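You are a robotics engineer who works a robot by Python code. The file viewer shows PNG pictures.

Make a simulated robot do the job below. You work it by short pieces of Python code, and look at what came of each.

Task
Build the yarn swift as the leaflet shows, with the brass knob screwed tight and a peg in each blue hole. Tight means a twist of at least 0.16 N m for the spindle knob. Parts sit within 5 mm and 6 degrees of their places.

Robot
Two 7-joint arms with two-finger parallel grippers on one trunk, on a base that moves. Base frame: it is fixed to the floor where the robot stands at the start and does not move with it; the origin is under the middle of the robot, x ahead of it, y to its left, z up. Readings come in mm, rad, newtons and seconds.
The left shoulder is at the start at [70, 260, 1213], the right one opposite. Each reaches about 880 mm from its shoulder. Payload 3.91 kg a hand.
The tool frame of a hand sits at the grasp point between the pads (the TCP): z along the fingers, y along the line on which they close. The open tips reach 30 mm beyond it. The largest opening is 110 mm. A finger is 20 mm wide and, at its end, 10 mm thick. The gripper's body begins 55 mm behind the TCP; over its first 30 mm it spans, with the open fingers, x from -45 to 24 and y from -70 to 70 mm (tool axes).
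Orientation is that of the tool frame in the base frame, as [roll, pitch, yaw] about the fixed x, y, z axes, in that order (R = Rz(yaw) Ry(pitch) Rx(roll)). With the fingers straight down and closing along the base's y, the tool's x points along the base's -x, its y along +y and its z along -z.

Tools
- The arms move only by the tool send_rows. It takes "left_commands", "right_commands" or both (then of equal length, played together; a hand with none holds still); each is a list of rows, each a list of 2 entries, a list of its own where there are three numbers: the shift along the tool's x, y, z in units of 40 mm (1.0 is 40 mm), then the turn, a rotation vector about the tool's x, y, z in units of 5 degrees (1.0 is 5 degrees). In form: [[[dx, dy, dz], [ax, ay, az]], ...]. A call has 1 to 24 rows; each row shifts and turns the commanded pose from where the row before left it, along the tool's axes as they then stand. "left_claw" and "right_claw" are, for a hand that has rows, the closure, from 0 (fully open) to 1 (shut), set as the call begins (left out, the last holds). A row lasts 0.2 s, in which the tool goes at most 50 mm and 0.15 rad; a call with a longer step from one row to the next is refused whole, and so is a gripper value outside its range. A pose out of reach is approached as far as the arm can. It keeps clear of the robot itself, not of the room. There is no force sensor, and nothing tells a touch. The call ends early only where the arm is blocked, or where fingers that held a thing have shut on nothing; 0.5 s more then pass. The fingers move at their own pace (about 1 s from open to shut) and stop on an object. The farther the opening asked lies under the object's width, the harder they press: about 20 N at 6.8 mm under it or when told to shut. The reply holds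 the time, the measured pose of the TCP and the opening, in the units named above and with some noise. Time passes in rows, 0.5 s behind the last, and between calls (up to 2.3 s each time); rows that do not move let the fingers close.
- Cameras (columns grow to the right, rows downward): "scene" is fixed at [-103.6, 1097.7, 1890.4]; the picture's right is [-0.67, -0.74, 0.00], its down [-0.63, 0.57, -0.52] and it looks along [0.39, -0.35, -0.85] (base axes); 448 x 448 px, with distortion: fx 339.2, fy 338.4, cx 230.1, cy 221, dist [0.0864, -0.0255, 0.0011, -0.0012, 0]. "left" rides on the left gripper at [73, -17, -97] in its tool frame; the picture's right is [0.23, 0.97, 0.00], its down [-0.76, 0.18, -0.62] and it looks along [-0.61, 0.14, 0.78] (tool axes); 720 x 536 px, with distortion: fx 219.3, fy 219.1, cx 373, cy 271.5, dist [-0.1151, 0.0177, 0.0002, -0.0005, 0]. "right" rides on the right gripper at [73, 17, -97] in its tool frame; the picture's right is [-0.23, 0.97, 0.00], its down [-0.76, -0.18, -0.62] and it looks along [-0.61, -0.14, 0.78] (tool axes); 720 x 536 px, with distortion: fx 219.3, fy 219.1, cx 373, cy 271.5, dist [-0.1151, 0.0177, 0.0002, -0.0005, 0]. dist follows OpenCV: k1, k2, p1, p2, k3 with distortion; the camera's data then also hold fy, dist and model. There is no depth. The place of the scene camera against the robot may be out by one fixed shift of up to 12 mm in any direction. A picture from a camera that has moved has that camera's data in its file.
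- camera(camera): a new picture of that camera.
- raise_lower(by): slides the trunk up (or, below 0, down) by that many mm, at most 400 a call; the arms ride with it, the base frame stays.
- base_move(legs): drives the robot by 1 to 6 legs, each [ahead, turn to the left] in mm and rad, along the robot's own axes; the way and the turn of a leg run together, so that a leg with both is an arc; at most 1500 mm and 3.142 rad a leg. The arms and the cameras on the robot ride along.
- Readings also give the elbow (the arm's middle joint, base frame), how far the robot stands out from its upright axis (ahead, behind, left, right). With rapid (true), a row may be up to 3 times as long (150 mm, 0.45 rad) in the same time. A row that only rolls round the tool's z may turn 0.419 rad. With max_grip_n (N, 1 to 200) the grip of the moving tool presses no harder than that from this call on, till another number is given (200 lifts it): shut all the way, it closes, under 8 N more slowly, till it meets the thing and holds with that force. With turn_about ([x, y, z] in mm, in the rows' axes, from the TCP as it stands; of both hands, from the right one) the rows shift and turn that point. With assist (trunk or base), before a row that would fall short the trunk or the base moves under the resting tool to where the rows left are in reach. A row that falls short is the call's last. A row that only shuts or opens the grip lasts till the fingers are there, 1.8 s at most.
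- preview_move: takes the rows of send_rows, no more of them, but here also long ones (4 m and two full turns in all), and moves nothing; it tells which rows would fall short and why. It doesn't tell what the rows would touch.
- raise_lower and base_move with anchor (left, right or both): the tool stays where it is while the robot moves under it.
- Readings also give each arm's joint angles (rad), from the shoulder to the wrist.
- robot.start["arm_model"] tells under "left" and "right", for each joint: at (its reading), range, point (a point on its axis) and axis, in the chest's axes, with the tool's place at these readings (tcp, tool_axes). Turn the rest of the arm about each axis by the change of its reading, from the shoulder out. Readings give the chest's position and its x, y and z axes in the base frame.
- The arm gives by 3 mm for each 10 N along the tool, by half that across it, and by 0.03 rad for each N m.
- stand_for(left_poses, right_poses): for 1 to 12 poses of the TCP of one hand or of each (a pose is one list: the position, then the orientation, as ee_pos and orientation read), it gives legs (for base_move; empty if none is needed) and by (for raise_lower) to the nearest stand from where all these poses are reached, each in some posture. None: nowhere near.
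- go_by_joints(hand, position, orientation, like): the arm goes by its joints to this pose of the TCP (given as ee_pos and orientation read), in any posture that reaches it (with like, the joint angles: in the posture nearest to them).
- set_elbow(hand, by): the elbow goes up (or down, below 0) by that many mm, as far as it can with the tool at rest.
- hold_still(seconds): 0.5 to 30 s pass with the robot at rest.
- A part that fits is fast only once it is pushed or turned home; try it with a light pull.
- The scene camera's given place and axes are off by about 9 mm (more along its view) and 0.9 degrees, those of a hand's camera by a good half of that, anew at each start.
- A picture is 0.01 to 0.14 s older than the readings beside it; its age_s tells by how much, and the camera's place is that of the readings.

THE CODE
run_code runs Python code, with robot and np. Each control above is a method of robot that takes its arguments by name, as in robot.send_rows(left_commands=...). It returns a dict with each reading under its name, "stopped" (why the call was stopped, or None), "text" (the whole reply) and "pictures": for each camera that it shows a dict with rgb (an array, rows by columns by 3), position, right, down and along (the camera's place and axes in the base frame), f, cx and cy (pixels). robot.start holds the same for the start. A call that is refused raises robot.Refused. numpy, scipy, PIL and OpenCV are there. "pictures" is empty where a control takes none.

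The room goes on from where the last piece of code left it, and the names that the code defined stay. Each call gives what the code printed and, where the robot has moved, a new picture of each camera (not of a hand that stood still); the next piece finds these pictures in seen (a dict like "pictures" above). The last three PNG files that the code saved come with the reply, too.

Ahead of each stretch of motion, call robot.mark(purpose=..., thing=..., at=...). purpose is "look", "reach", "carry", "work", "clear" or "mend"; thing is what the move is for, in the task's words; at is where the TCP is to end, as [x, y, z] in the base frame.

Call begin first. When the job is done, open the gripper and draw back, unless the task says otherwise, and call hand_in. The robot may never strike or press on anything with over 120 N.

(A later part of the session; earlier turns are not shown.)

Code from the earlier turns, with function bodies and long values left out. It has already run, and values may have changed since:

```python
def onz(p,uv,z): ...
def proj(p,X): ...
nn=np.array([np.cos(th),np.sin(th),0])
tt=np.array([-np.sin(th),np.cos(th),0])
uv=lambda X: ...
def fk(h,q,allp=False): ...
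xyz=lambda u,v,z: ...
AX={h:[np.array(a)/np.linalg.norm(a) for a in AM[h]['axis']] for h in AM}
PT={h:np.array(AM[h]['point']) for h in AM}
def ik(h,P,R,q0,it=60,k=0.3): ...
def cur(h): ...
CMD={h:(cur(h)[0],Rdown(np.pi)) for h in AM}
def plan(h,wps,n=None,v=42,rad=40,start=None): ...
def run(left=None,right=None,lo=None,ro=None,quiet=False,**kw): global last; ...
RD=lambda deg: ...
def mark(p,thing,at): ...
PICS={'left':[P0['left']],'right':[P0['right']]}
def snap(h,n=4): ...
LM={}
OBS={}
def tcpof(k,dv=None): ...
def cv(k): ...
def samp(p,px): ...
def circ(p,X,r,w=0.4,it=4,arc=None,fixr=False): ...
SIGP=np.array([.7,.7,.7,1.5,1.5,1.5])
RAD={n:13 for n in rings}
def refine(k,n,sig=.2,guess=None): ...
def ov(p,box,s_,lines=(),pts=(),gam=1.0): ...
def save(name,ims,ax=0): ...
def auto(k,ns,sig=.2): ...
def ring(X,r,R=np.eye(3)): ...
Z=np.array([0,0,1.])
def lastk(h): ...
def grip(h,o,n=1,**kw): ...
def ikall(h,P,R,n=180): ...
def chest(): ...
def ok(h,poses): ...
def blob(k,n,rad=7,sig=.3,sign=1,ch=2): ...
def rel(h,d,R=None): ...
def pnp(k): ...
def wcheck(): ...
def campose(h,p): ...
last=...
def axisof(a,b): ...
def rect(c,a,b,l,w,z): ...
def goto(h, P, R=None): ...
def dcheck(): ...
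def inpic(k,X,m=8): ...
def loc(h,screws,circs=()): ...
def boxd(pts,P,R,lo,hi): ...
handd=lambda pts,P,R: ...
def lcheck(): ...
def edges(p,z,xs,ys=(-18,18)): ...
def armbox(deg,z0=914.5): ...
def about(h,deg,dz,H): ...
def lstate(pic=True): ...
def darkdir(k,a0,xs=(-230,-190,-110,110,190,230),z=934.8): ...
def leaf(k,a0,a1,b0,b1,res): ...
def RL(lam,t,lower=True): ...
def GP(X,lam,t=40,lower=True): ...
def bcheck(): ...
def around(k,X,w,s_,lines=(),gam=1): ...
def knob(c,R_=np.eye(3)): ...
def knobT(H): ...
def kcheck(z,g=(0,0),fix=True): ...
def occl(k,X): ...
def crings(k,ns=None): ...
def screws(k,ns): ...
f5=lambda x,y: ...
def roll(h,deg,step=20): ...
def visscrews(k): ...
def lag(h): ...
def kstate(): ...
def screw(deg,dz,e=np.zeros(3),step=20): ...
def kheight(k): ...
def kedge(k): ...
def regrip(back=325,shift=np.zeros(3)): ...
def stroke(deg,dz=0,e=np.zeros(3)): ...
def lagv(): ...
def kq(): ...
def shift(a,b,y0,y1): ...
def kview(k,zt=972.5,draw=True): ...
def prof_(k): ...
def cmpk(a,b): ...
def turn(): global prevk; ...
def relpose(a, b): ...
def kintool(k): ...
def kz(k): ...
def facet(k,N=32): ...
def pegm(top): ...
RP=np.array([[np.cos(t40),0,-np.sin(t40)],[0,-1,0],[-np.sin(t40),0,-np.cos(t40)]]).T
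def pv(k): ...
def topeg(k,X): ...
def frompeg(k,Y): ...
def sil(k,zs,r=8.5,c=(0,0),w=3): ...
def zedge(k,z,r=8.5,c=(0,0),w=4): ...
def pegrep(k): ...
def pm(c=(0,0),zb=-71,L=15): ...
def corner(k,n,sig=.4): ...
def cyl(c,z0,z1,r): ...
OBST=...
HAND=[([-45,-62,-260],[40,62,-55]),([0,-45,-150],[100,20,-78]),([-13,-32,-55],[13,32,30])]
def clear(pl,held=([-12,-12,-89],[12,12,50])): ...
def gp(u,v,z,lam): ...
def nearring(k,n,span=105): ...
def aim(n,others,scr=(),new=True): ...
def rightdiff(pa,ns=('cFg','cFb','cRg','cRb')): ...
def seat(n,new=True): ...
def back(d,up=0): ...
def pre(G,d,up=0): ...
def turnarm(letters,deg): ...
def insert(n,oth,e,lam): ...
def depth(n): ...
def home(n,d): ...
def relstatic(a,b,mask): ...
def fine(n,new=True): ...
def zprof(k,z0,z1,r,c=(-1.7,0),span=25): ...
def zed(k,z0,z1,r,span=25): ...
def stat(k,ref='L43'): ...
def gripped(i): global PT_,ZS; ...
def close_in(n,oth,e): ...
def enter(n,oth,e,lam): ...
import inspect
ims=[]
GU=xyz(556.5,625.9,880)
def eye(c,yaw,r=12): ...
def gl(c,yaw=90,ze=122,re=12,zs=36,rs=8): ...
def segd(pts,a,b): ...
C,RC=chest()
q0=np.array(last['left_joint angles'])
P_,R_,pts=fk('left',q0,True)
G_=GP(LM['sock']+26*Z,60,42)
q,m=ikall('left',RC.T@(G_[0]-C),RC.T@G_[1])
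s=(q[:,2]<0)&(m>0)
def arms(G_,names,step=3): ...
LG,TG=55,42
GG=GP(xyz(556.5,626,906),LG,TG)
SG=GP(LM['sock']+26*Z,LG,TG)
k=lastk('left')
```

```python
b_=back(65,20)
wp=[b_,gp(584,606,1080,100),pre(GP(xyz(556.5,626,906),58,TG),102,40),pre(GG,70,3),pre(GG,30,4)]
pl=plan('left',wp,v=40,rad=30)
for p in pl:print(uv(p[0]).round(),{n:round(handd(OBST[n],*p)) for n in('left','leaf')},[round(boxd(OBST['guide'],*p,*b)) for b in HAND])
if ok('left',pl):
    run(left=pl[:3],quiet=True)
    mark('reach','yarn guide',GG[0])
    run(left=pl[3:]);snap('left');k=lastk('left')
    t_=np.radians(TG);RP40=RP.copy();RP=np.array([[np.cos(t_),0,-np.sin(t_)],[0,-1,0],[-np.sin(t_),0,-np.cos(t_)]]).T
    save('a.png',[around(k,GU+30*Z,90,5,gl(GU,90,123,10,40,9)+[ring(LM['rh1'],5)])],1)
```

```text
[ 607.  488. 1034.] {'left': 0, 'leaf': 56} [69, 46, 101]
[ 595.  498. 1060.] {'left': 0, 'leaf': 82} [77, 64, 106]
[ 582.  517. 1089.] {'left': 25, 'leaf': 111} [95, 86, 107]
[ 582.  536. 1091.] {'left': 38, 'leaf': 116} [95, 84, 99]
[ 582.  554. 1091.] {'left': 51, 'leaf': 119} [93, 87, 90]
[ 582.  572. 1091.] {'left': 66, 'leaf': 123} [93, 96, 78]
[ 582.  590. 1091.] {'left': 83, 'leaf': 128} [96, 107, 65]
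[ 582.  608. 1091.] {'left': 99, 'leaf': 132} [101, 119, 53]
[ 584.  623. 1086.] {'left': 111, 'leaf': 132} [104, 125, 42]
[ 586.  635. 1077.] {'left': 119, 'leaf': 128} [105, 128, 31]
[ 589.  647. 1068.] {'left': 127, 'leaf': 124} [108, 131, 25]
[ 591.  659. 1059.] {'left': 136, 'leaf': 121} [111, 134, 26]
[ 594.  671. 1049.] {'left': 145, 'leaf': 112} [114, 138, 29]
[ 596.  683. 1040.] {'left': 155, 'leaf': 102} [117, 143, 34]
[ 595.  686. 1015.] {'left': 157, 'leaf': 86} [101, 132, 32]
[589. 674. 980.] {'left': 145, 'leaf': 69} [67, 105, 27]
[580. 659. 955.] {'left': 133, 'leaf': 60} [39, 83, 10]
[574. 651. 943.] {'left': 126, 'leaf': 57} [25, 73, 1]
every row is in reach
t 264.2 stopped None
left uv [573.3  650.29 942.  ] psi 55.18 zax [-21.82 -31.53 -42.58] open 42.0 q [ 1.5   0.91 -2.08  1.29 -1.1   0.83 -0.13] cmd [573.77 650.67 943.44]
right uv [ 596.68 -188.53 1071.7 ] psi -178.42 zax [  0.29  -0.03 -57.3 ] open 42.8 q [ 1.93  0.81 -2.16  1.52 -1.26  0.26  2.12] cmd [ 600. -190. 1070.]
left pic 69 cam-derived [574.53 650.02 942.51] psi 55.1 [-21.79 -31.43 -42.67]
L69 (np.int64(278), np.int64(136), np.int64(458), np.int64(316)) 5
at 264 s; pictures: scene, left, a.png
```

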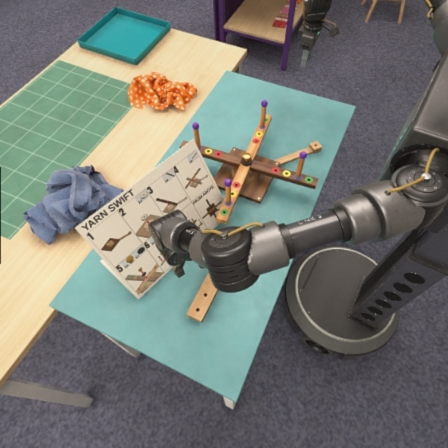

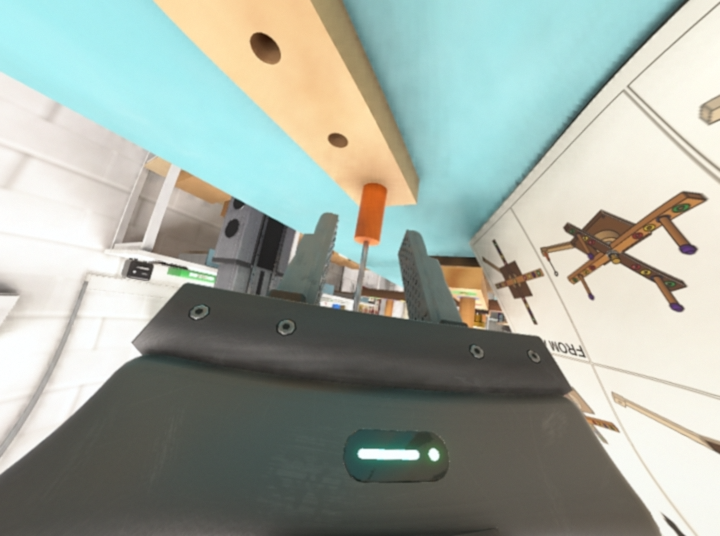

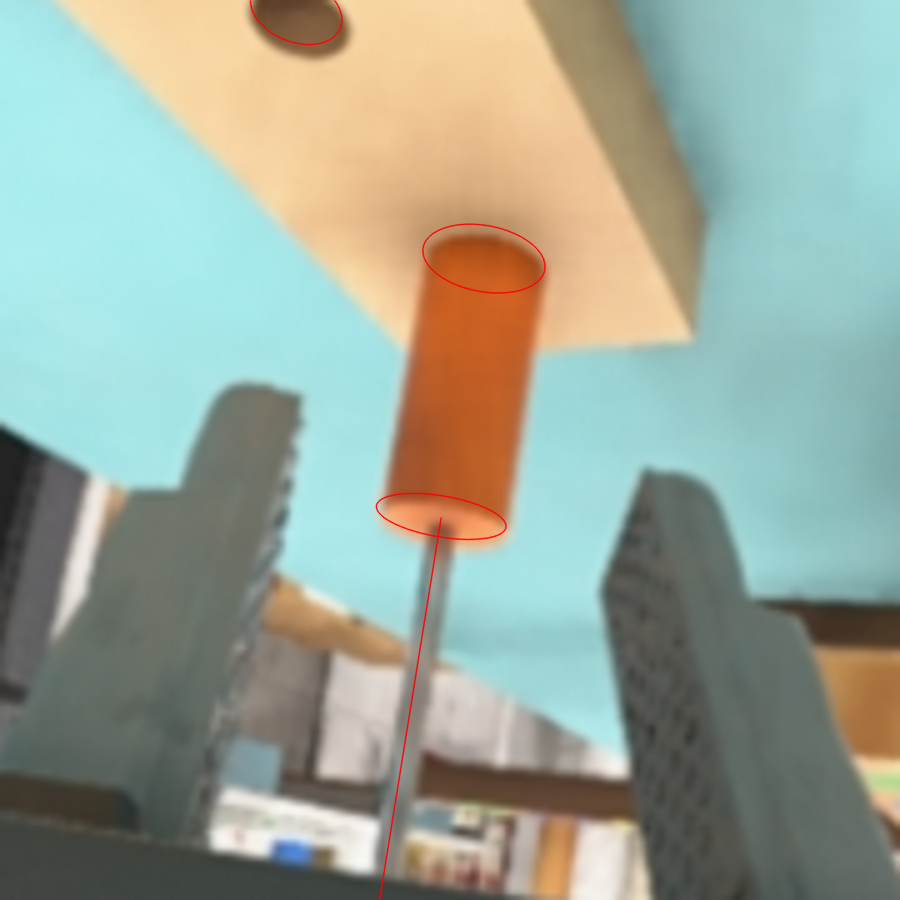

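```python
auto(k,['rh1','rh2']);pnp(k);Y=topeg(k,GU);print(Y,sil(k,Y[2]+np.array([6,15,25,33]),9,Y[:2]),sil(k,Y[2]+np.array([55,70,82]),2,Y[:2],1.8))
dd=tcpof(k)[0]-CMD['left'][0];print('hand-cmd',uv(dd))
G2=(GG[0]-dd+RD(LG)[:,0]*.5,GG[1])
pl=plan('left',[G2],v=14);print(len(pl))
run(left=pl);snap('left');k=lastk('left');auto(k,['rh1']);pnp(k);Y=topeg(k,GU);print(Y,sil(k,Y[2]+np.array([6,15,25,33]),9,Y[:2]))
save('a.png',[around(k,GU+20*Z,100,4.5,gl(GU,90,123,10,40,9)+[ring(LM['rh1'],5)])],1)
```

```text
['L69:rh1 r5.4 e0.04', 'L69:rh2 r5.6 e0.03']
pnp L69 [-0.43  0.75 -0.89 -0.01 -0.03 -0.26] res 0.31 tcp [574.42 650.87 941.62]
[-20.84   0.52 -50.4 ] [[-44.4    0.07   8.78]
 [-35.4    0.03   8.75]
 [-25.4    0.     8.74]
 [-17.4   -0.02   8.71]] [[ 4.6  -0.08  2.  ]
 [19.6   0.16  1.83]
 [31.6   0.09  1.7 ]]
hand-cmd [ 0.65  0.21 -1.82]
4
t 265.4 stopped None
left uv [561.63 635.63 918.2 ] psi 55.18 zax [-21.82 -31.53 -42.58] open 42.0 q [ 1.42  0.91 -2.04  1.33 -1.04  0.77 -0.08] cmd [561.9  634.42 918.97]
right uv [ 596.64 -188.62 1071.7 ] psi -178.42 zax [  0.29  -0.03 -57.3 ] open 42.8 q [ 1.93  0.81 -2.16  1.52 -1.26  0.26  2.12] cmd [ 600. -190. 1070.]
left pic 70 cam-derived [561.07 635.65 918.67] psi 55.21 [-21.79 -31.46 -42.65]
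['L70:rh1 r5.6 e0.03']
pnp L70 [ 1.38  0.52 -1.87 -0.1  -0.27 -0.21] res 0.19 tcp [562.54 635.6  916.8 ]
[ -1.44  -0.54 -25.63] [[-19.63   0.25   8.77]
 [-10.63   0.23   8.78]
 [ -0.63   0.17   8.78]
 [  7.37   0.15   8.8 ]]
L70 (np.int64(271), np.int64(139), np.int64(471), np.int64(339)) 4.5
at 265 s; pictures: scene, left, a.png
```

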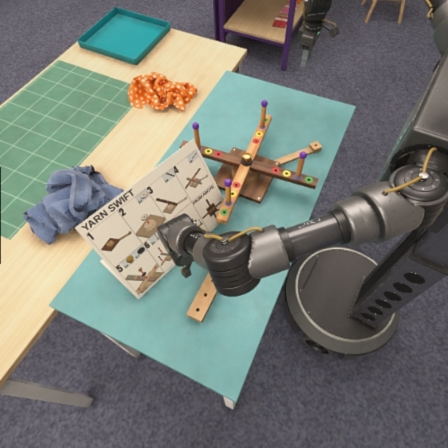

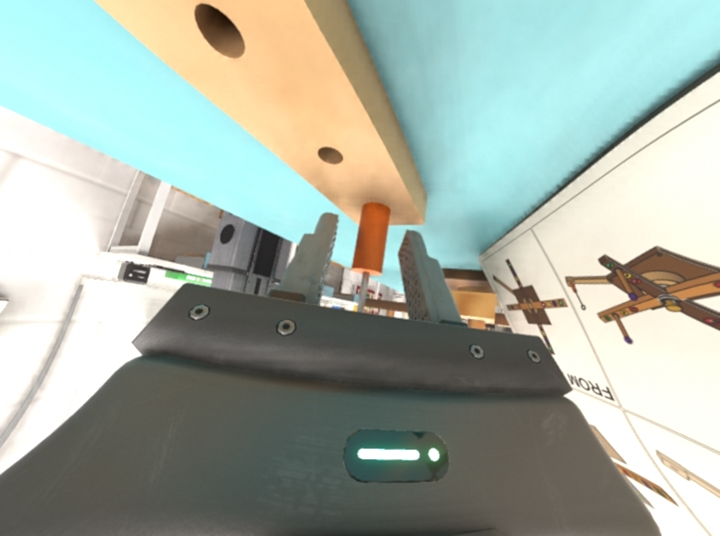

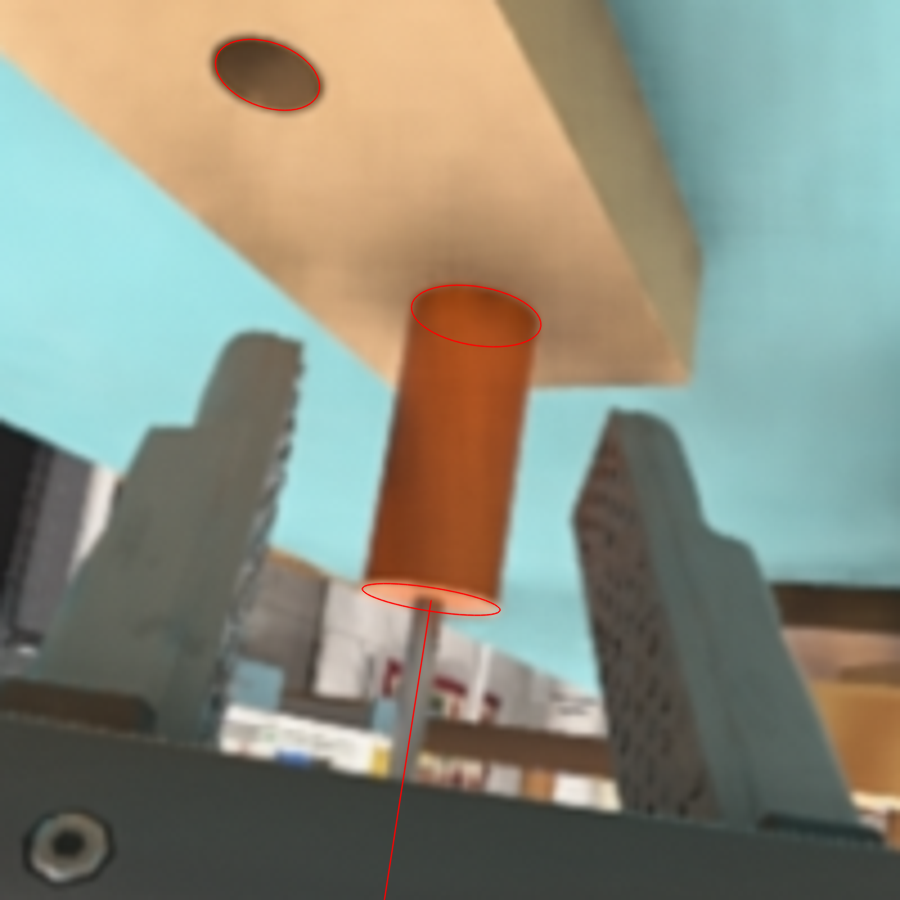

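```python
auto(k,['rh1','rh2']);pnp(k);print(topeg(k,GU))
r=grip('left',0,quiet=True);snap('left');k=lastk('left');auto(k,['rh1','rh2']);pnp(k);auto(k,['rh1','rh2']);pnp(k);Y=topeg(k,GU);KG=k
print('open',r['left_opening'],Y,sil(k,Y[2]+np.array([2,4,6]),8.75,Y[:2]),zedge(k,Y[2],8.75,(Y[0],0)),zedge(k,Y[2]+40,8.75,(Y[0],0)))
save('a.png',[around(k,GU+20*Z,100,4.5,gl(GU,90,123,10,40,8.75)+[ring(LM['rh1'],5)])],1)
```

```text
['L70:rh1 r5.4 e0.02', 'L70:rh2 r5.5 e0.03']
pnp L70 [ 1.54  0.98 -1.54 -0.37 -0.42 -0.61] res 0.18 tcp [562.87 635.96 917.13]
[ -1.91  -0.47 -25.97]
left pic 71 cam-derived [561.41 635.83 918.47] psi 55.25 [-21.79 -31.46 -42.65]
['L71:rh1 r5.6 e0.03', 'L71:rh2 r3.0 e0.28']
pnp L71 [ 0.64 -1.   -1.66  2.55  0.75  4.69] res 14.88 tcp [561.61 634.66 916.82]
['L71:rh1 r5.4 e0.04', 'L71:rh2 r5.5 e0.03']
pnp L71 [ 1.56  0.94 -1.6  -0.38 -0.43 -0.61] res 0.18 tcp [563.21 636.1  916.87]
open 17.1 [ -2.22  -0.28 -25.7 ] [[-23.7    0.3    8.75]
 [-21.7    0.3    8.75]
 [-19.7    0.27   8.75]] -25.730168475322515 14.19966818230823
L71 (np.int64(271), np.int64(140), np.int64(471), np.int64(340)) 4.5
at 266 s; pictures: scene, left, a.png
```

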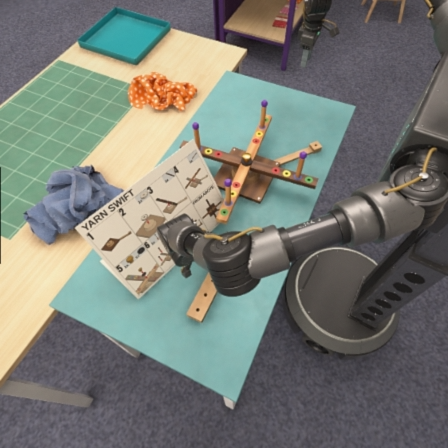

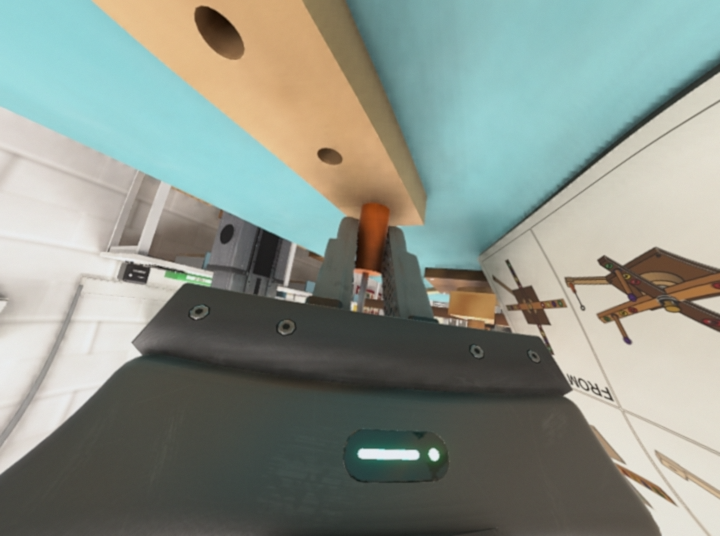

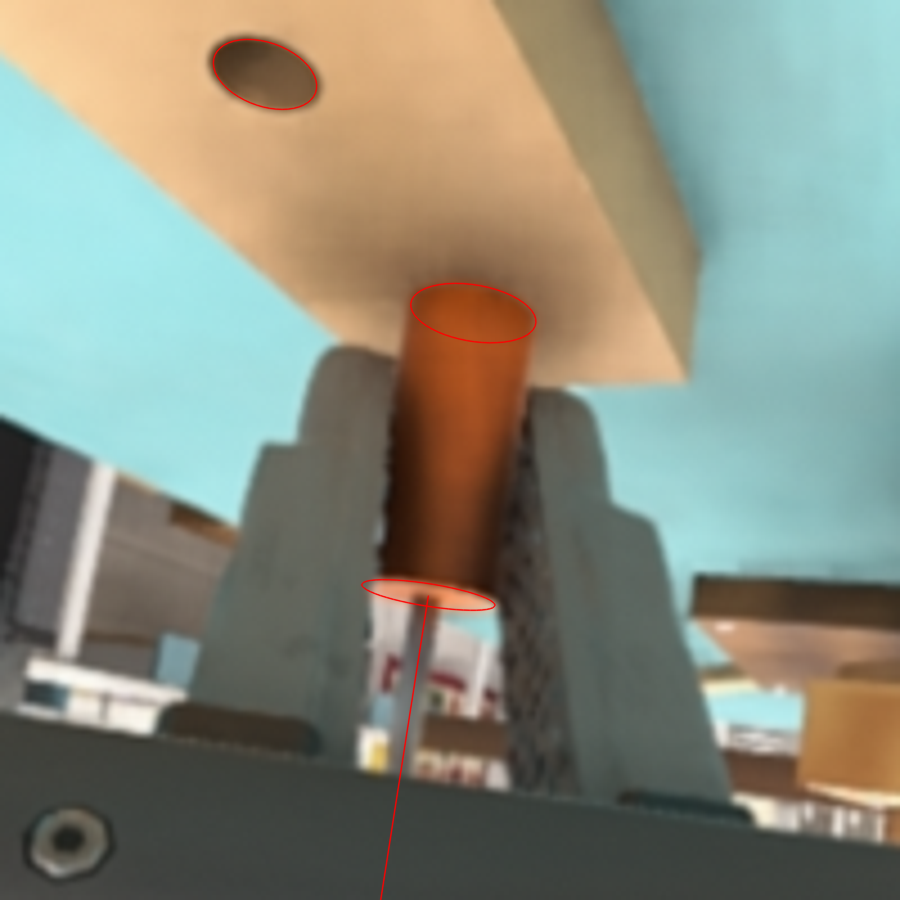

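```python
OBST.pop('guide');ZS=-25.7;PT_=np.array([-2.2,0,-41.7])
def sg(h,d=(0,0)): return GP(LM['sock']+(41.7+h)*Z+2.2*RD(LG)[:,0]+d[0]*nn+d[1]*tt,LG,TG)
def gq(u,v,z): return GP(xyz(u,v,z),LG,TG)
up=[rel('left',z*Z) for z in(3,9,18,30,42)]
pl=plan('left',[gq(545,600,1120),gq(450,100,1120),sg(120),sg(60)],v=42,rad=70,start=up[-1])
print(len(pl));clear(pl,([-14,-12,-44],[12,12,112]));ok('left',up+pl)
mark('carry','yarn guide',sg(-16)[0])
run(left=up);snap('left');k=lastk('left')
save('a.png',[ov(pv(k),(335,130,415,290),6,[ring(PT_,4.75),ring(PT_+16*Z,8.75),ring(PT_+56*Z,8.75)]),ov(pv(k),(335,130,415,290),6)],1)
```

```text
21
{'leaf': (80, 104), 'back': (158, 230), 'cross': (58, 71), 'knob': (122, 156), 'far': (247, 304), 'right': (77, 170), 'near': (44, 23), 'left': (67, 74)}
every row is in reach
t 267.8 stopped None
left uv [563.88 635.57 959.2 ] psi 55.18 zax [-21.7  -31.45 -42.7 ] open 17.1 q [ 1.51  0.95 -2.01  1.41 -1.12  0.77 -0.05] cmd [561.9  634.42 960.97]
right uv [ 596.71 -188.98 1071.6 ] psi -178.42 zax [  0.29  -0.03 -57.3 ] open 42.8 q [ 1.93  0.81 -2.16  1.51 -1.26  0.26  2.12] cmd [ 600. -190. 1070.]
left pic 72 cam-derived [563.88 635.44 959.71] psi 55.05 [-21.8  -31.5  -42.61]
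at 268 s; pictures: scene, left, a.png
```

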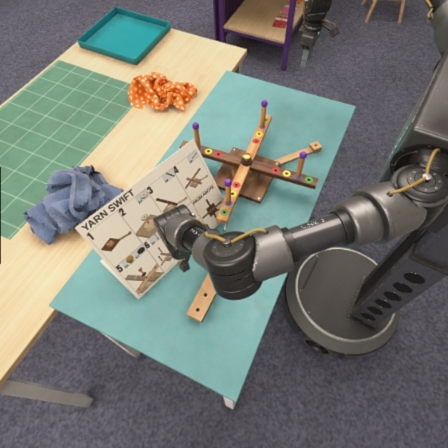

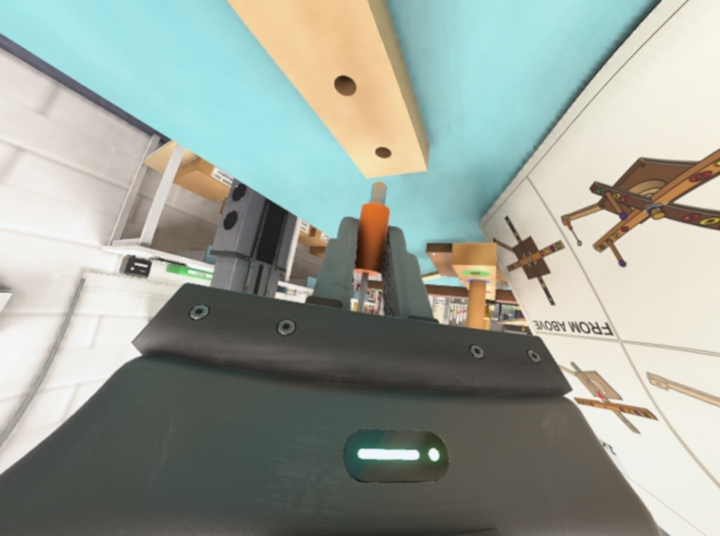

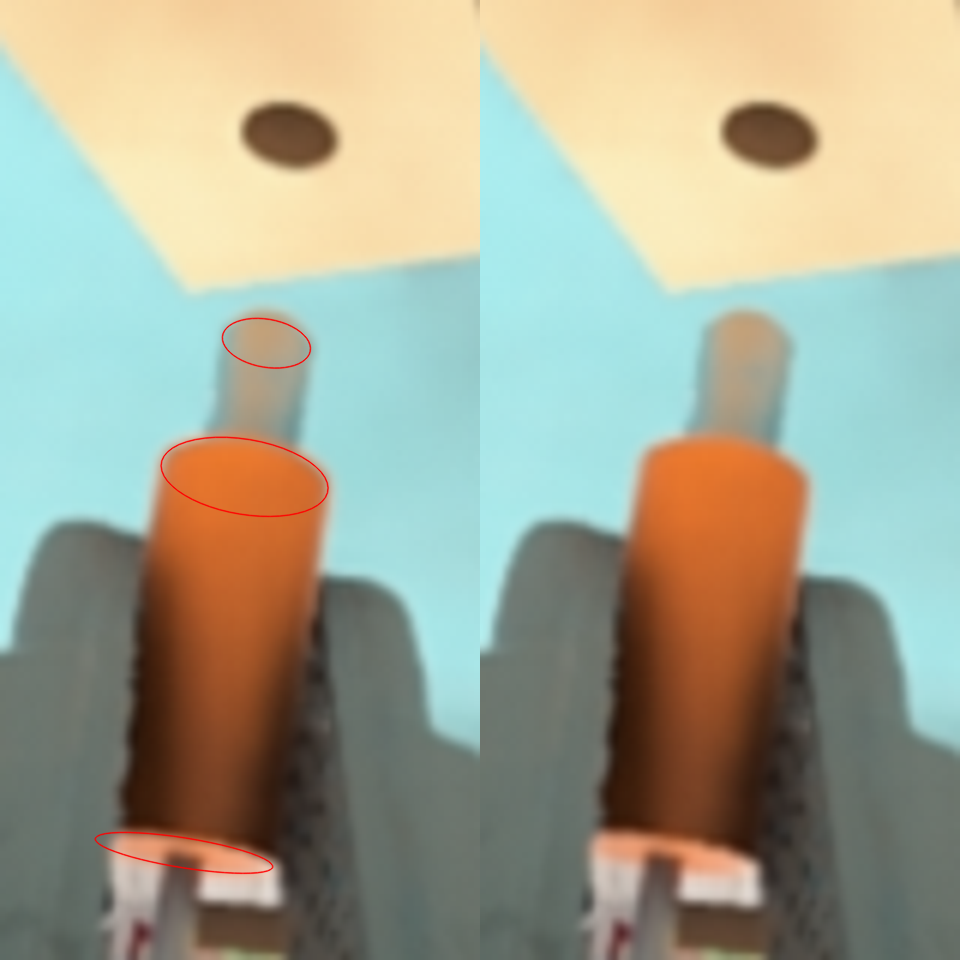

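```python
LM['rh0']=GU.copy();RAD['rh0']=5.3
auto(k,['rh0','rh1']);pnp(k);auto(k,['rh0','rh1']);pnp(k);print(topeg(k,GU),sil(k,[-39,-36,-33],4.75,(-2.2,0),2),zedge(k,-42.5,4.2,(-2.2,0),3),zedge(k,-25.7,8.75,(-2.2,0)),zedge(k,14.3,8.75,(-2.2,0)));K0=k
PT_=np.array([-2.2,0,-43.5])
def sg(h,d=(0,0)): return GP(LM['sock']+(43.5+h)*Z+2.2*RD(LG)[:,0]+d[0]*nn+d[1]*tt,LG,TG)
pl=plan('left',[gq(548,600,1132),gq(455,95,1132),sg(125),sg(70)],v=42,rad=70)
print(len(pl));clear(pl,([-14,-12,-44],[12,12,112]))
if ok('left',pl):
    run(left=pl);snap('left');k=lastk('left');print('elbow',uv(np.array(last['left_elbow'])))
    save('a.png',[around(k,LM['sock'],60,7,[ring(LM['sock'],5)])],1)
```

```text
['L72:rh0 r5.3 e0.05', 'L72:rh1 r5.5 e0.03']
pnp L72 [ 0.4   0.12 -0.19  0.18 -0.09  0.25] res 0.4 tcp [564.29 635.4  959.53]
['L72:rh0 r5.3 e0.05', 'L72:rh1 r5.5 e0.03']
pnp L72 [ 0.4   0.12 -0.19  0.18 -0.09  0.26] res 0.4 tcp [564.29 635.4  959.53]
[ -2.28   1.16 -68.37] [[-39.    -0.12   4.92]
 [-36.    -0.24   4.8 ]
 [-33.    -0.34   4.74]] -42.852768310208205 -25.667760117703732 14.204273853987505
21
{'leaf': (80, 104), 'back': (158, 226), 'cross': (58, 71), 'knob': (129, 161), 'far': (248, 300), 'right': (80, 167), 'near': (56, 35), 'left': (78, 76)}
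every row is in reach
t 272.3 stopped None
left uv [ 449.07   60.3  1003.2 ] psi 55.18 zax [-21.79 -31.49 -42.62] open 17.1 q [ 1.44 -0.12 -1.79  1.49 -0.7   0.22  1.13] cmd [ 447.44   63.55 1007.29]
right uv [ 596.9  -189.05 1071.5 ] psi -178.42 zax [  0.29  -0.03 -57.3 ] open 42.8 q [ 1.93  0.81 -2.15  1.51 -1.26  0.26  2.12] cmd [ 600. -190. 1070.]
left pic 73 cam-derived [ 448.24   59.34 1004.84] psi 55.26 [-21.87 -31.45 -42.62]
elbow [ 538.67  441.64 1259.3 ]
L73 (np.int64(329), np.int64(42), np.int64(449), np.int64(162)) 7
at 272 s; pictures: scene, left, a.png
```

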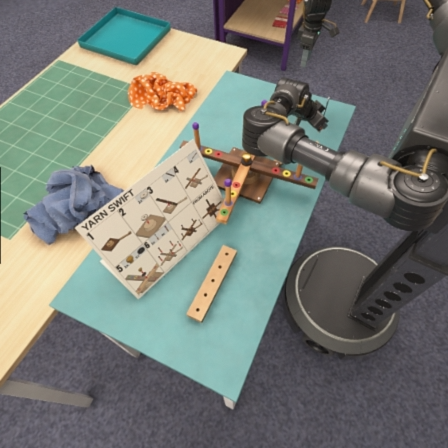

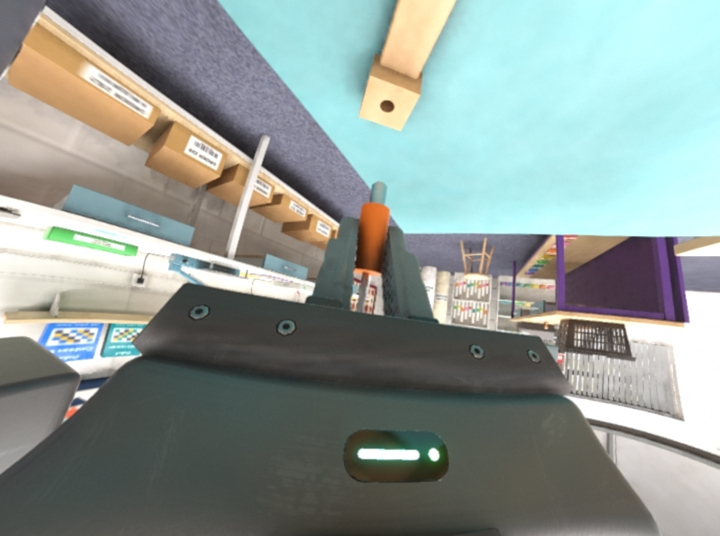

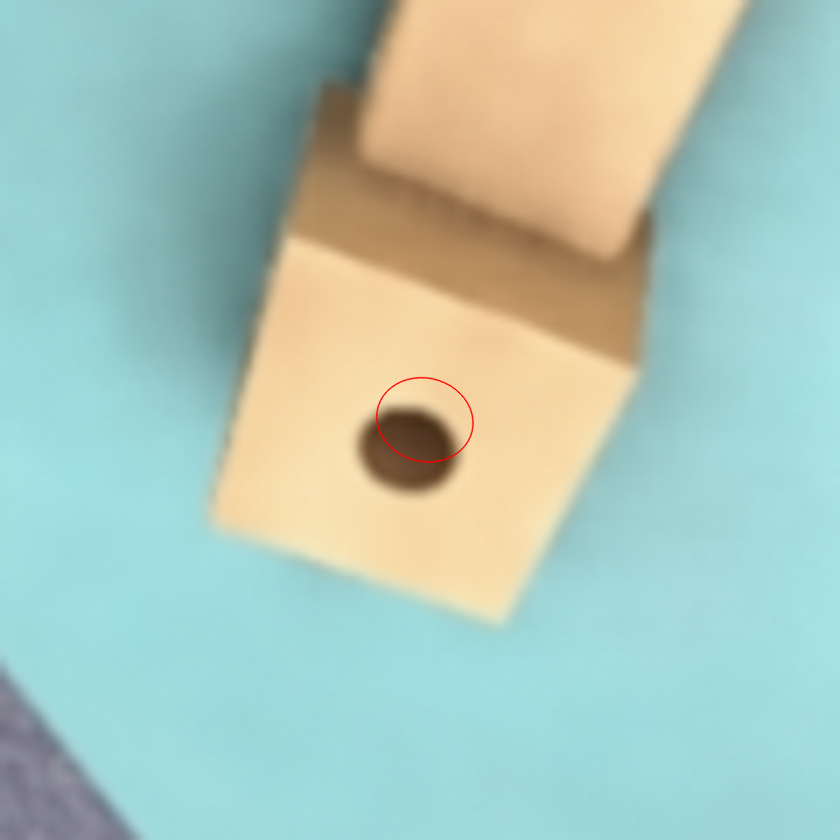

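```python
snap('right');kr=lastk('right');save('a.png',[ov(cv(kr),(0,0,720,536),2,[ring(LM['sock'],5)])],1)
for h,c in(('left','L'),('right','R')):
  for i,p in enumerate(PICS[h]):
    kk=c+str(i);c_=cv(kk);q=proj(c_,LM['sock'])[0];d=np.linalg.norm(c_['position']-LM['sock'])
    if (LM['sock']-c_['position'])@c_['along']>0 and 0<q[0]<720 and 0<q[1]<400 and d<420: print(kk,uv(c_['position']).round(),round(d),q.round().tolist(),(kk,'sock') in OBS)
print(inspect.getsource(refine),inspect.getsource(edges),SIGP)
```

```text
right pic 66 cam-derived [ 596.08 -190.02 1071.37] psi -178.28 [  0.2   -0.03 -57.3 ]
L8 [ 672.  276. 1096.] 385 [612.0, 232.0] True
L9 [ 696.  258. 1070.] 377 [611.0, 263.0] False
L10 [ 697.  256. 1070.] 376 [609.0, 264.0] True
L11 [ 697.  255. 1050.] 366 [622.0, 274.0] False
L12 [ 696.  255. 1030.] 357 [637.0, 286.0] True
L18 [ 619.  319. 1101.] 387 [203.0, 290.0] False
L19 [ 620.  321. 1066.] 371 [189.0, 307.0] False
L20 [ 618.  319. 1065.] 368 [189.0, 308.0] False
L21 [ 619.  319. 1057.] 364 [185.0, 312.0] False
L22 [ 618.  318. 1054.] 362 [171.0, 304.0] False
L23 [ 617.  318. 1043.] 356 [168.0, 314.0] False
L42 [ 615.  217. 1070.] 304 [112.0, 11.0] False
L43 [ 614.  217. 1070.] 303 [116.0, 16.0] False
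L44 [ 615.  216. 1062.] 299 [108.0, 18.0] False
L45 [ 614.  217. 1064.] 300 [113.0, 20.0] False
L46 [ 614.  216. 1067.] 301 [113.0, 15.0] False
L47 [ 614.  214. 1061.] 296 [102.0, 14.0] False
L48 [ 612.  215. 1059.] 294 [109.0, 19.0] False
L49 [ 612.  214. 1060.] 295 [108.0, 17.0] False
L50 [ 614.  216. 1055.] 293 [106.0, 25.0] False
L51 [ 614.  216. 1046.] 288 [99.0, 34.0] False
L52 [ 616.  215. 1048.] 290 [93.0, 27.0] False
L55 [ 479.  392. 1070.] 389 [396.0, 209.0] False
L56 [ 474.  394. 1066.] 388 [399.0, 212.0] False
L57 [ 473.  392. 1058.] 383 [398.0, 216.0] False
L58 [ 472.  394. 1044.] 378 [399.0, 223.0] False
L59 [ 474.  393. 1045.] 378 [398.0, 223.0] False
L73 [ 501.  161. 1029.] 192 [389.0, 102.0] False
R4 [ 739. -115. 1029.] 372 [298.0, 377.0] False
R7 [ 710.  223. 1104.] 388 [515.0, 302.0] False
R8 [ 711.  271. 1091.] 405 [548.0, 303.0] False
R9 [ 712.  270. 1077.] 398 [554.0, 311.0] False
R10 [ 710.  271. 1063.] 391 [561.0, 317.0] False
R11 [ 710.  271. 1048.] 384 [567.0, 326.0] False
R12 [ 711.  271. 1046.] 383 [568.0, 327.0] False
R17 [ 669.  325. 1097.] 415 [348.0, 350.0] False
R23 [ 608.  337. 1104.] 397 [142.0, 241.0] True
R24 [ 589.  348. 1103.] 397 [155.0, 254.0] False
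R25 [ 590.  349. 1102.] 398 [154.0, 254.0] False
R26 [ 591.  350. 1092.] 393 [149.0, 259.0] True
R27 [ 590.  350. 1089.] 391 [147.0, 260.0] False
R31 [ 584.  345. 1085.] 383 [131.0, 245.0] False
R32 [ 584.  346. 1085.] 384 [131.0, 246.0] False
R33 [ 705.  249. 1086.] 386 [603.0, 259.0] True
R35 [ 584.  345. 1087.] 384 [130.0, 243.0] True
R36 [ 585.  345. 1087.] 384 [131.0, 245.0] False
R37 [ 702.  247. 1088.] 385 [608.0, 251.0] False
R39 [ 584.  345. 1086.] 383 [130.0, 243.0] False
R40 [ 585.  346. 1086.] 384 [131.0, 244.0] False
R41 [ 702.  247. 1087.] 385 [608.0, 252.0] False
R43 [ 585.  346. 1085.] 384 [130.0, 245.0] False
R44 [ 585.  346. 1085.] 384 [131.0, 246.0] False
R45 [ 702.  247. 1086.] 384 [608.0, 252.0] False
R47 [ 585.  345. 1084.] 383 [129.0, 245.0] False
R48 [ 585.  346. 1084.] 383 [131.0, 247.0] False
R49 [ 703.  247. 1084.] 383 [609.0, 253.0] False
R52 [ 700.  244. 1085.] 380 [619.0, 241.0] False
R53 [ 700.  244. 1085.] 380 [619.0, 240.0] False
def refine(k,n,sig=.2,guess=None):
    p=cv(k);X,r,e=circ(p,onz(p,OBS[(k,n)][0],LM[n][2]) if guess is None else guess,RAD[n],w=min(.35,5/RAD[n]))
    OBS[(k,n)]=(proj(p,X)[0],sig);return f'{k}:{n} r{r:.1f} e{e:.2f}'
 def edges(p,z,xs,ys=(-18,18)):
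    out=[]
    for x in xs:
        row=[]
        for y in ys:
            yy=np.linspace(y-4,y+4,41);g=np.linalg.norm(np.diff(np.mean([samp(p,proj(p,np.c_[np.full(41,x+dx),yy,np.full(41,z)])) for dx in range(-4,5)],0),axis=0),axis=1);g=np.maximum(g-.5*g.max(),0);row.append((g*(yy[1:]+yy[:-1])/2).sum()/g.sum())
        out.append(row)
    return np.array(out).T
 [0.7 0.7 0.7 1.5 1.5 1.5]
at 272 s; pictures: a.png
```

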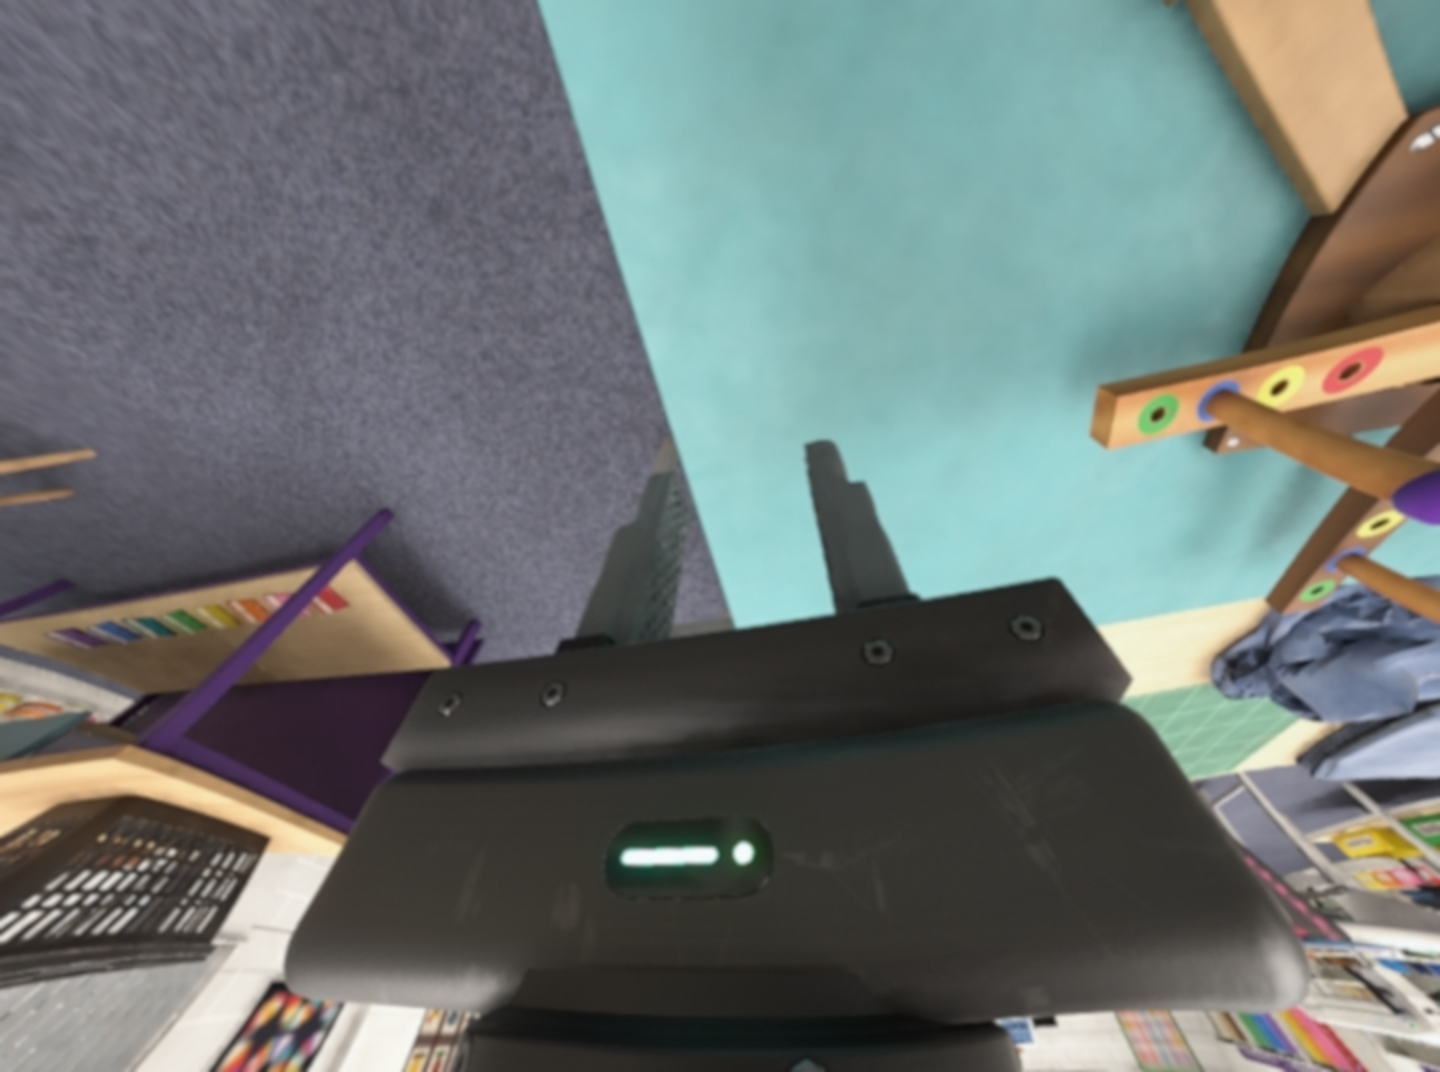

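```python
def sq(c,a,yaw):
    e1=RD(yaw)[:,0];e2=np.cross(Z,e1);return np.array([c+a/2*(i*e1+j*e2) for i,j in((1,1),(-1,1),(-1,-1),(1,-1),(1,1))])
def sqfit(p,c,a=36,yaw=50,w=3,it=4,pw=1):
    c=np.array(c,float);aa=np.array([a,a],float)
    for _ in range(it):
        e1=RD(yaw)[:,0];e2=np.cross(Z,e1);o=[];sl=[]
        for n_,t_,h_ in((e1,e2,aa[0]),(-e1,-e2,aa[0]),(e2,-e1,aa[1]),(-e2,e1,aa[1])):
            ts=np.linspace(-13,13,27);rs=h_/2+np.linspace(-w,w,41);X=c+ts[:,None,None]*t_+rs[None,:,None]*n_
            v=samp(p,proj(p,X.reshape(-1,3)).reshape(27,41,2))**pw;g=np.linalg.norm(np.diff(v,axis=1),axis=2);g=np.maximum(g-.5*g.max(1,keepdims=True),0)+1e-9
            rr=(g*(rs[1:]+rs[:-1])/2).sum(1)/g.sum(1);f_=np.polyfit(ts,rr,1);o.append(f_[1]);sl.append(f_[0])
        c=c+e1*(o[0]-o[1])/2+e2*(o[2]-o[3])/2;aa=np.array([o[0]+o[1],o[2]+o[3]]);yaw-=np.degrees(np.mean(sl))
    return c,aa,yaw
for kk in ['L8','L10','L12','L42','L43','L46','L50','L52','L55','L56','L58','R23','R26','R33','R35','L73']:
    p=cv(kk);X,r_,e_=circ(p,LM['sock'] if kk!='L73' else onz(p,(387,106),882.8),5,w=.5,it=6);c_,aa,yw=sqfit(p,X,w=4.5 if kk!='L73' else 3)
    print(kk,uv(X),round(r_,2),uv(c_),aa,round(yw,1),sqfit(p,X,w=4.5 if kk!='L73' else 3,pw=2.2)[1])
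```

```text
L8 [440.66  53.6  882.64] 4.78 [440.67  53.73 882.64] [36.62 36.03] 50.0 [35.95 35.55]
L10 [439.67  52.88 882.64] 4.82 [439.9   52.71 882.64] [36.86 36.56] 50.5 [36.18 35.89]
L12 [439.67  52.98 882.64] 4.9 [440.13  52.77 882.64] [37.   37.08] 49.7 [36.32 36.49]
L42 [440.75  53.21 882.64] 5.09 [440.39  53.5  882.64] [36.36 36.55] 48.8 [35.93 36.4 ]
L43 [440.38  53.85 882.64] 5.15 [439.67  54.21 882.64] [35.88 37.59] 49.2 [35.57 37.4 ]
L46 [441.17  53.45 882.64] 5.11 [440.72  54.27 882.64] [36.83 37.64] 47.7 [36.34 37.49]
L50 [439.86  52.05 882.64] 5.16 [438.95  53.13 882.64] [36.46 38.83] 47.8 [36.05 38.67]
L52 [440.4   50.43 882.64] 5.18 [441.2   49.74 882.64] [36.04 34.02] 49.5 [35.64 33.85]
L55 [441.37  54.18 882.64] 4.92 [443.49  52.94 882.64] [36.89 31.96] 54.8 [35.5  31.41]
L56 [441.47  53.95 882.64] 4.03 [442.11  52.9  882.64] [37.31 34.75] 54.4 [36.21 34.05]
L58 [438.52  51.86 882.64] 4.34 [440.91  52.83 882.64] [31.72 35.54] 56.3 [30.19 34.79]
R23 [440.85  54.49 882.64] 4.5 [440.89  54.67 882.64] [36.57 36.21] 50.3 [35.67 35.4 ]
R26 [440.49  53.8  882.64] 4.48 [440.3   54.12 882.64] [36.79 36.9 ] 50.5 [35.83 36.  ]
R33 [440.    53.8  882.64] 4.4 [440.34  53.79 882.64] [36.94 36.6 ] 50.3 [36.02 35.72]
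R35 [440.69  53.99 882.64] 4.58 [440.4   54.26 882.64] [36.82 37.03] 50.5 [36.05 36.17]
L73 [437.48  50.71 882.8 ] 5.15 [437.46  50.75 882.8 ] [36.41 36.23] 50.2 [36.13 35.93]
at 272 s; pictures: none, as the robot has not moved
```

```python
SK=xyz(437.5,50.7,882.8)
def sockaim(new=True):
    global SK
    if new:snap('left')
    k=lastk('left');p=cv(k);c_,aa,yw=sqfit(p,SK*[1,1,0]+882.8*Z,w=6,it=3,pw=2.2);c_,aa,yw=sqfit(p,c_,w=3,pw=2.2)
    o=p['position'];X=o+(c_-o)*36/aa[1];SK=c_;T=frompeg(k,PT_);P,R=tcpof(k)
    print('block',uv(c_),aa,round(yw,1),'to go (size)',uv(X-T),topeg(k,X)-PT_,'(height)',topeg(k,c_)-PT_,'tilt',uv(R@RP[:,2])[:2]*57.3,'hand-cmd',uv(P-CMD['left'][0]),'reading-cmd',uv(cur('left')[0]-CMD['left'][0]))
    print('sleeve',zedge(k,-25.7,8.75,(-2.2,0)),zedge(k,14.3,8.75,(-2.2,0)),'elbow',uv(np.array(last['left_elbow'])))
    ims.append(ov(p,(335,125,425,225),7,[ring(X,5),sq(X,36,yw),ring(T*[1,1,0]+X[2]*Z,4.75)]));return X-T
ims=[];e=sockaim(False)
pl=plan('left',[rel('left',e*[1,1,0]+(e[2]+30)*Z),rel('left',e*[1,1,0]+(e[2]+10)*Z)],v=20,rad=15);clear(pl,None)
run(left=pl+[pl[-1]]);ims=[];e=sockaim();save('a.png',ims,1)
```

```text
block [437.49  50.78 882.8 ] [36.13 35.93] 50.2 to go (size) [ -3.89   1.22 -67.66] [ -1.28   3.84 -67.66] (height) [ -1.04   3.87 -67.38] tilt [ 0.   -0.07] hand-cmd [ 0.8  -4.21 -2.45] reading-cmd [ 1.63 -3.25 -4.09]
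sleeve -25.76827607746249 14.161293353696546 elbow [ 538.67  441.64 1259.3 ]
{'leaf': (267, 999), 'back': (273, 999), 'cross': (53, 999), 'knob': (105, 999), 'far': (234, 999), 'right': (76, 999), 'near': (45, 999), 'left': (232, 999)}
t 273.7 stopped None
left uv [445.45  63.31 946.7 ] psi 55.18 zax [-21.79 -31.49 -42.62] open 17.1 q [ 1.34 -0.13 -1.85  1.41 -0.66  0.2   1.03] cmd [443.55  64.77 949.63]
right uv [ 596.67 -189.07 1071.5 ] psi -178.42 zax [  0.29  -0.03 -57.3 ] open 42.8 q [ 1.93  0.81 -2.15  1.51 -1.26  0.26  2.12] cmd [ 600. -190. 1070.]
left pic 74 cam-derived [444.71  63.11 945.78] psi 55.07 [-21.8  -31.41 -42.68]
block [437.76  52.34 882.8 ] [36.56 36.89] 50.0 to go (size) [ 1.34  1.93 -6.18] [ 2.34  0.01 -6.18] (height) [-0.73 -0.36 -8.3 ] tilt [-0.15 -0.07] hand-cmd [ 1.15 -1.66 -3.85] reading-cmd [ 1.89 -1.46 -2.93]
sleeve -25.688766366918205 14.171159618315487 elbow [ 531.46  436.49 1217.5 ]
at 274 s; pictures: scene, left, a.png
```

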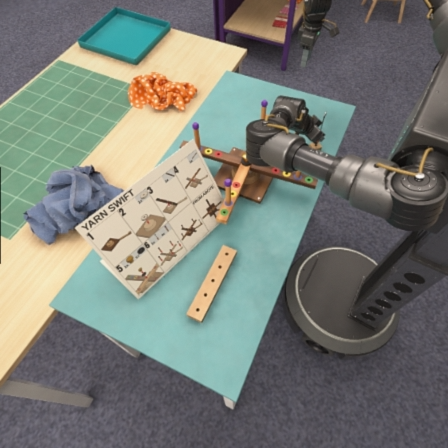

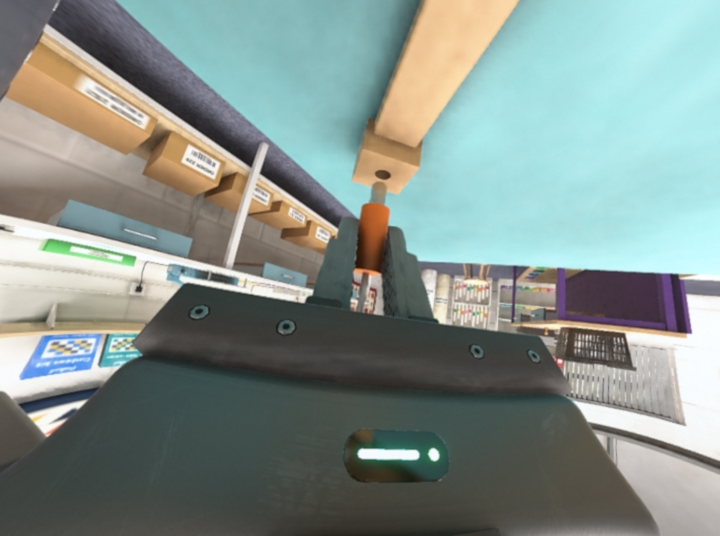

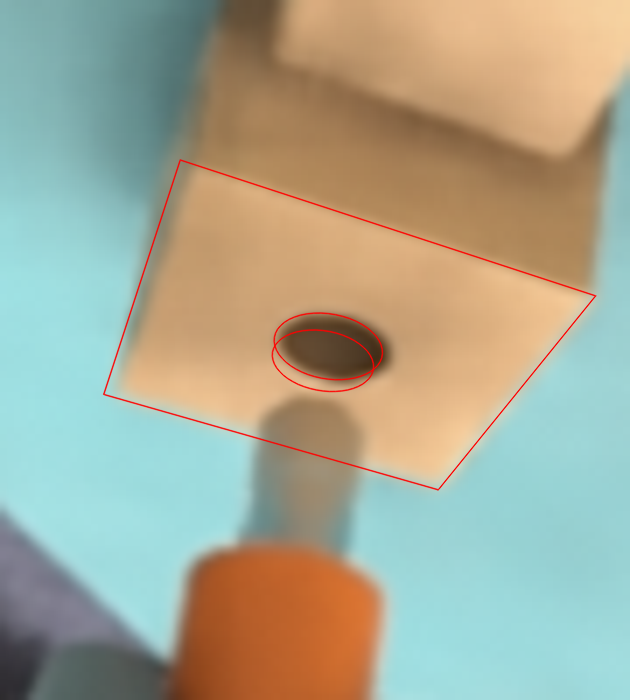

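```python
def edgeprof(p,c,yaw,i,w=3,ts=np.linspace(-13,13,27),pw=2.2):
    n_=RD(yaw+90*i)[:,0];t_=np.cross(Z,n_);rs=18+np.linspace(-w,w,49);X=c+ts[:,None,None]*t_+rs[None,:,None]*n_
    return rs,((samp(p,proj(p,X.reshape(-1,3)).reshape(len(ts),49,2))/255)**pw).mean(0)
def half(rs,v):
    a,b=v[:6].mean(),v[-6:].mean();return rs[0]+(rs[-1]-rs[0])*np.mean((v-b)/(a-b))
for kk in('L73','L74'):
    p=cv(kk);X,r_,e_=circ(p,xyz(437.6,51.5,882.8),5,w=.5,it=6);print(kk,uv(X),round(r_,2),round(e_,2),topeg(kk,X)-PT_)
    for i in range(4):
        ts=np.r_[-15:-8,9:16.] if i==2 else np.linspace(-13,13,27)
        rs,v=edgeprof(p,X,50,i,ts=ts);rs,v1=edgeprof(p,X,50,i,ts=ts,pw=1);print(i,'R %.2f'%half(rs,v[:,0]),'B %.2f'%half(rs,v[:,2]),'gam R %.2f'%half(rs,v1[:,0]),'R-B %.2f'%half(rs,v1[:,0]-v1[:,2]),(v1[::4,0]*255).round(),(v1[::4,2]*255).round())
```

```text
L73 [437.48  50.71 882.8 ] 5.15 0.03 [ -1.11   3.84 -67.38]
0 R 18.34 B 18.25 gam R 18.40 R-B 17.84 [246. 246. 246. 247. 247. 242. 228. 208. 195. 190. 188. 186. 185.] [161. 161. 162. 163. 162. 156. 141. 119. 104.  99.  97.  96.  95.]
1 R 18.01 B 20.23 gam R 18.17 R-B 18.48 [245. 244. 244. 243. 239. 224. 196. 164. 145. 135. 131. 129. 129.] [160. 159. 159. 160. 161. 158. 150. 145. 151. 163. 171. 175. 177.]
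2 R 17.98 B 18.20 gam R 18.14 R-B 18.12 [247. 246. 243. 239. 232. 221. 208. 194. 181. 172. 165. 162. 160.] [174. 175. 178. 181. 186. 191. 195. 199. 204. 208. 212. 216. 218.]
3 R 17.92 B 18.11 gam R 18.05 R-B 18.05 [248. 248. 247. 244. 237. 224. 204. 182. 166. 157. 154. 153. 153.] [171. 173. 175. 179. 183. 187. 188. 189. 191. 196. 200. 202. 204.]
L74 [438.29  52.   882.8 ] 5.13 0.06 [-0.71 -0.99 -8.3 ]
0 R 18.46 B 18.49 gam R 18.50 R-B 18.30 [220. 221. 222. 223. 222. 218. 208. 196. 187. 181. 179. 179. 178.] [127. 128. 129. 130. 130. 127. 118. 107.  99.  94.  93.  92.  92.]
1 R 17.47 B 19.11 gam R 17.51 R-B 18.46 [203. 203. 202. 201. 195. 181. 163. 149. 147. 150. 152. 151. 150.] [116. 116. 116. 117. 119. 120. 123. 135. 157. 179. 195. 204. 207.]
2 R 17.99 B 17.86 gam R 18.14 R-B 17.96 [232. 230. 227. 222. 216. 208. 198. 188. 179. 171. 164. 160. 157.] [147. 150. 155. 161. 168. 174. 181. 186. 191. 195. 198. 201. 202.]
3 R 17.91 B 17.83 gam R 18.03 R-B 17.88 [235. 236. 235. 232. 225. 213. 197. 181. 169. 161. 158. 157. 156.] [143. 145. 148. 154. 163. 175. 187. 197. 205. 210. 212. 213. 214.]
at 274 s; pictures: none, as the robot has not moved
```

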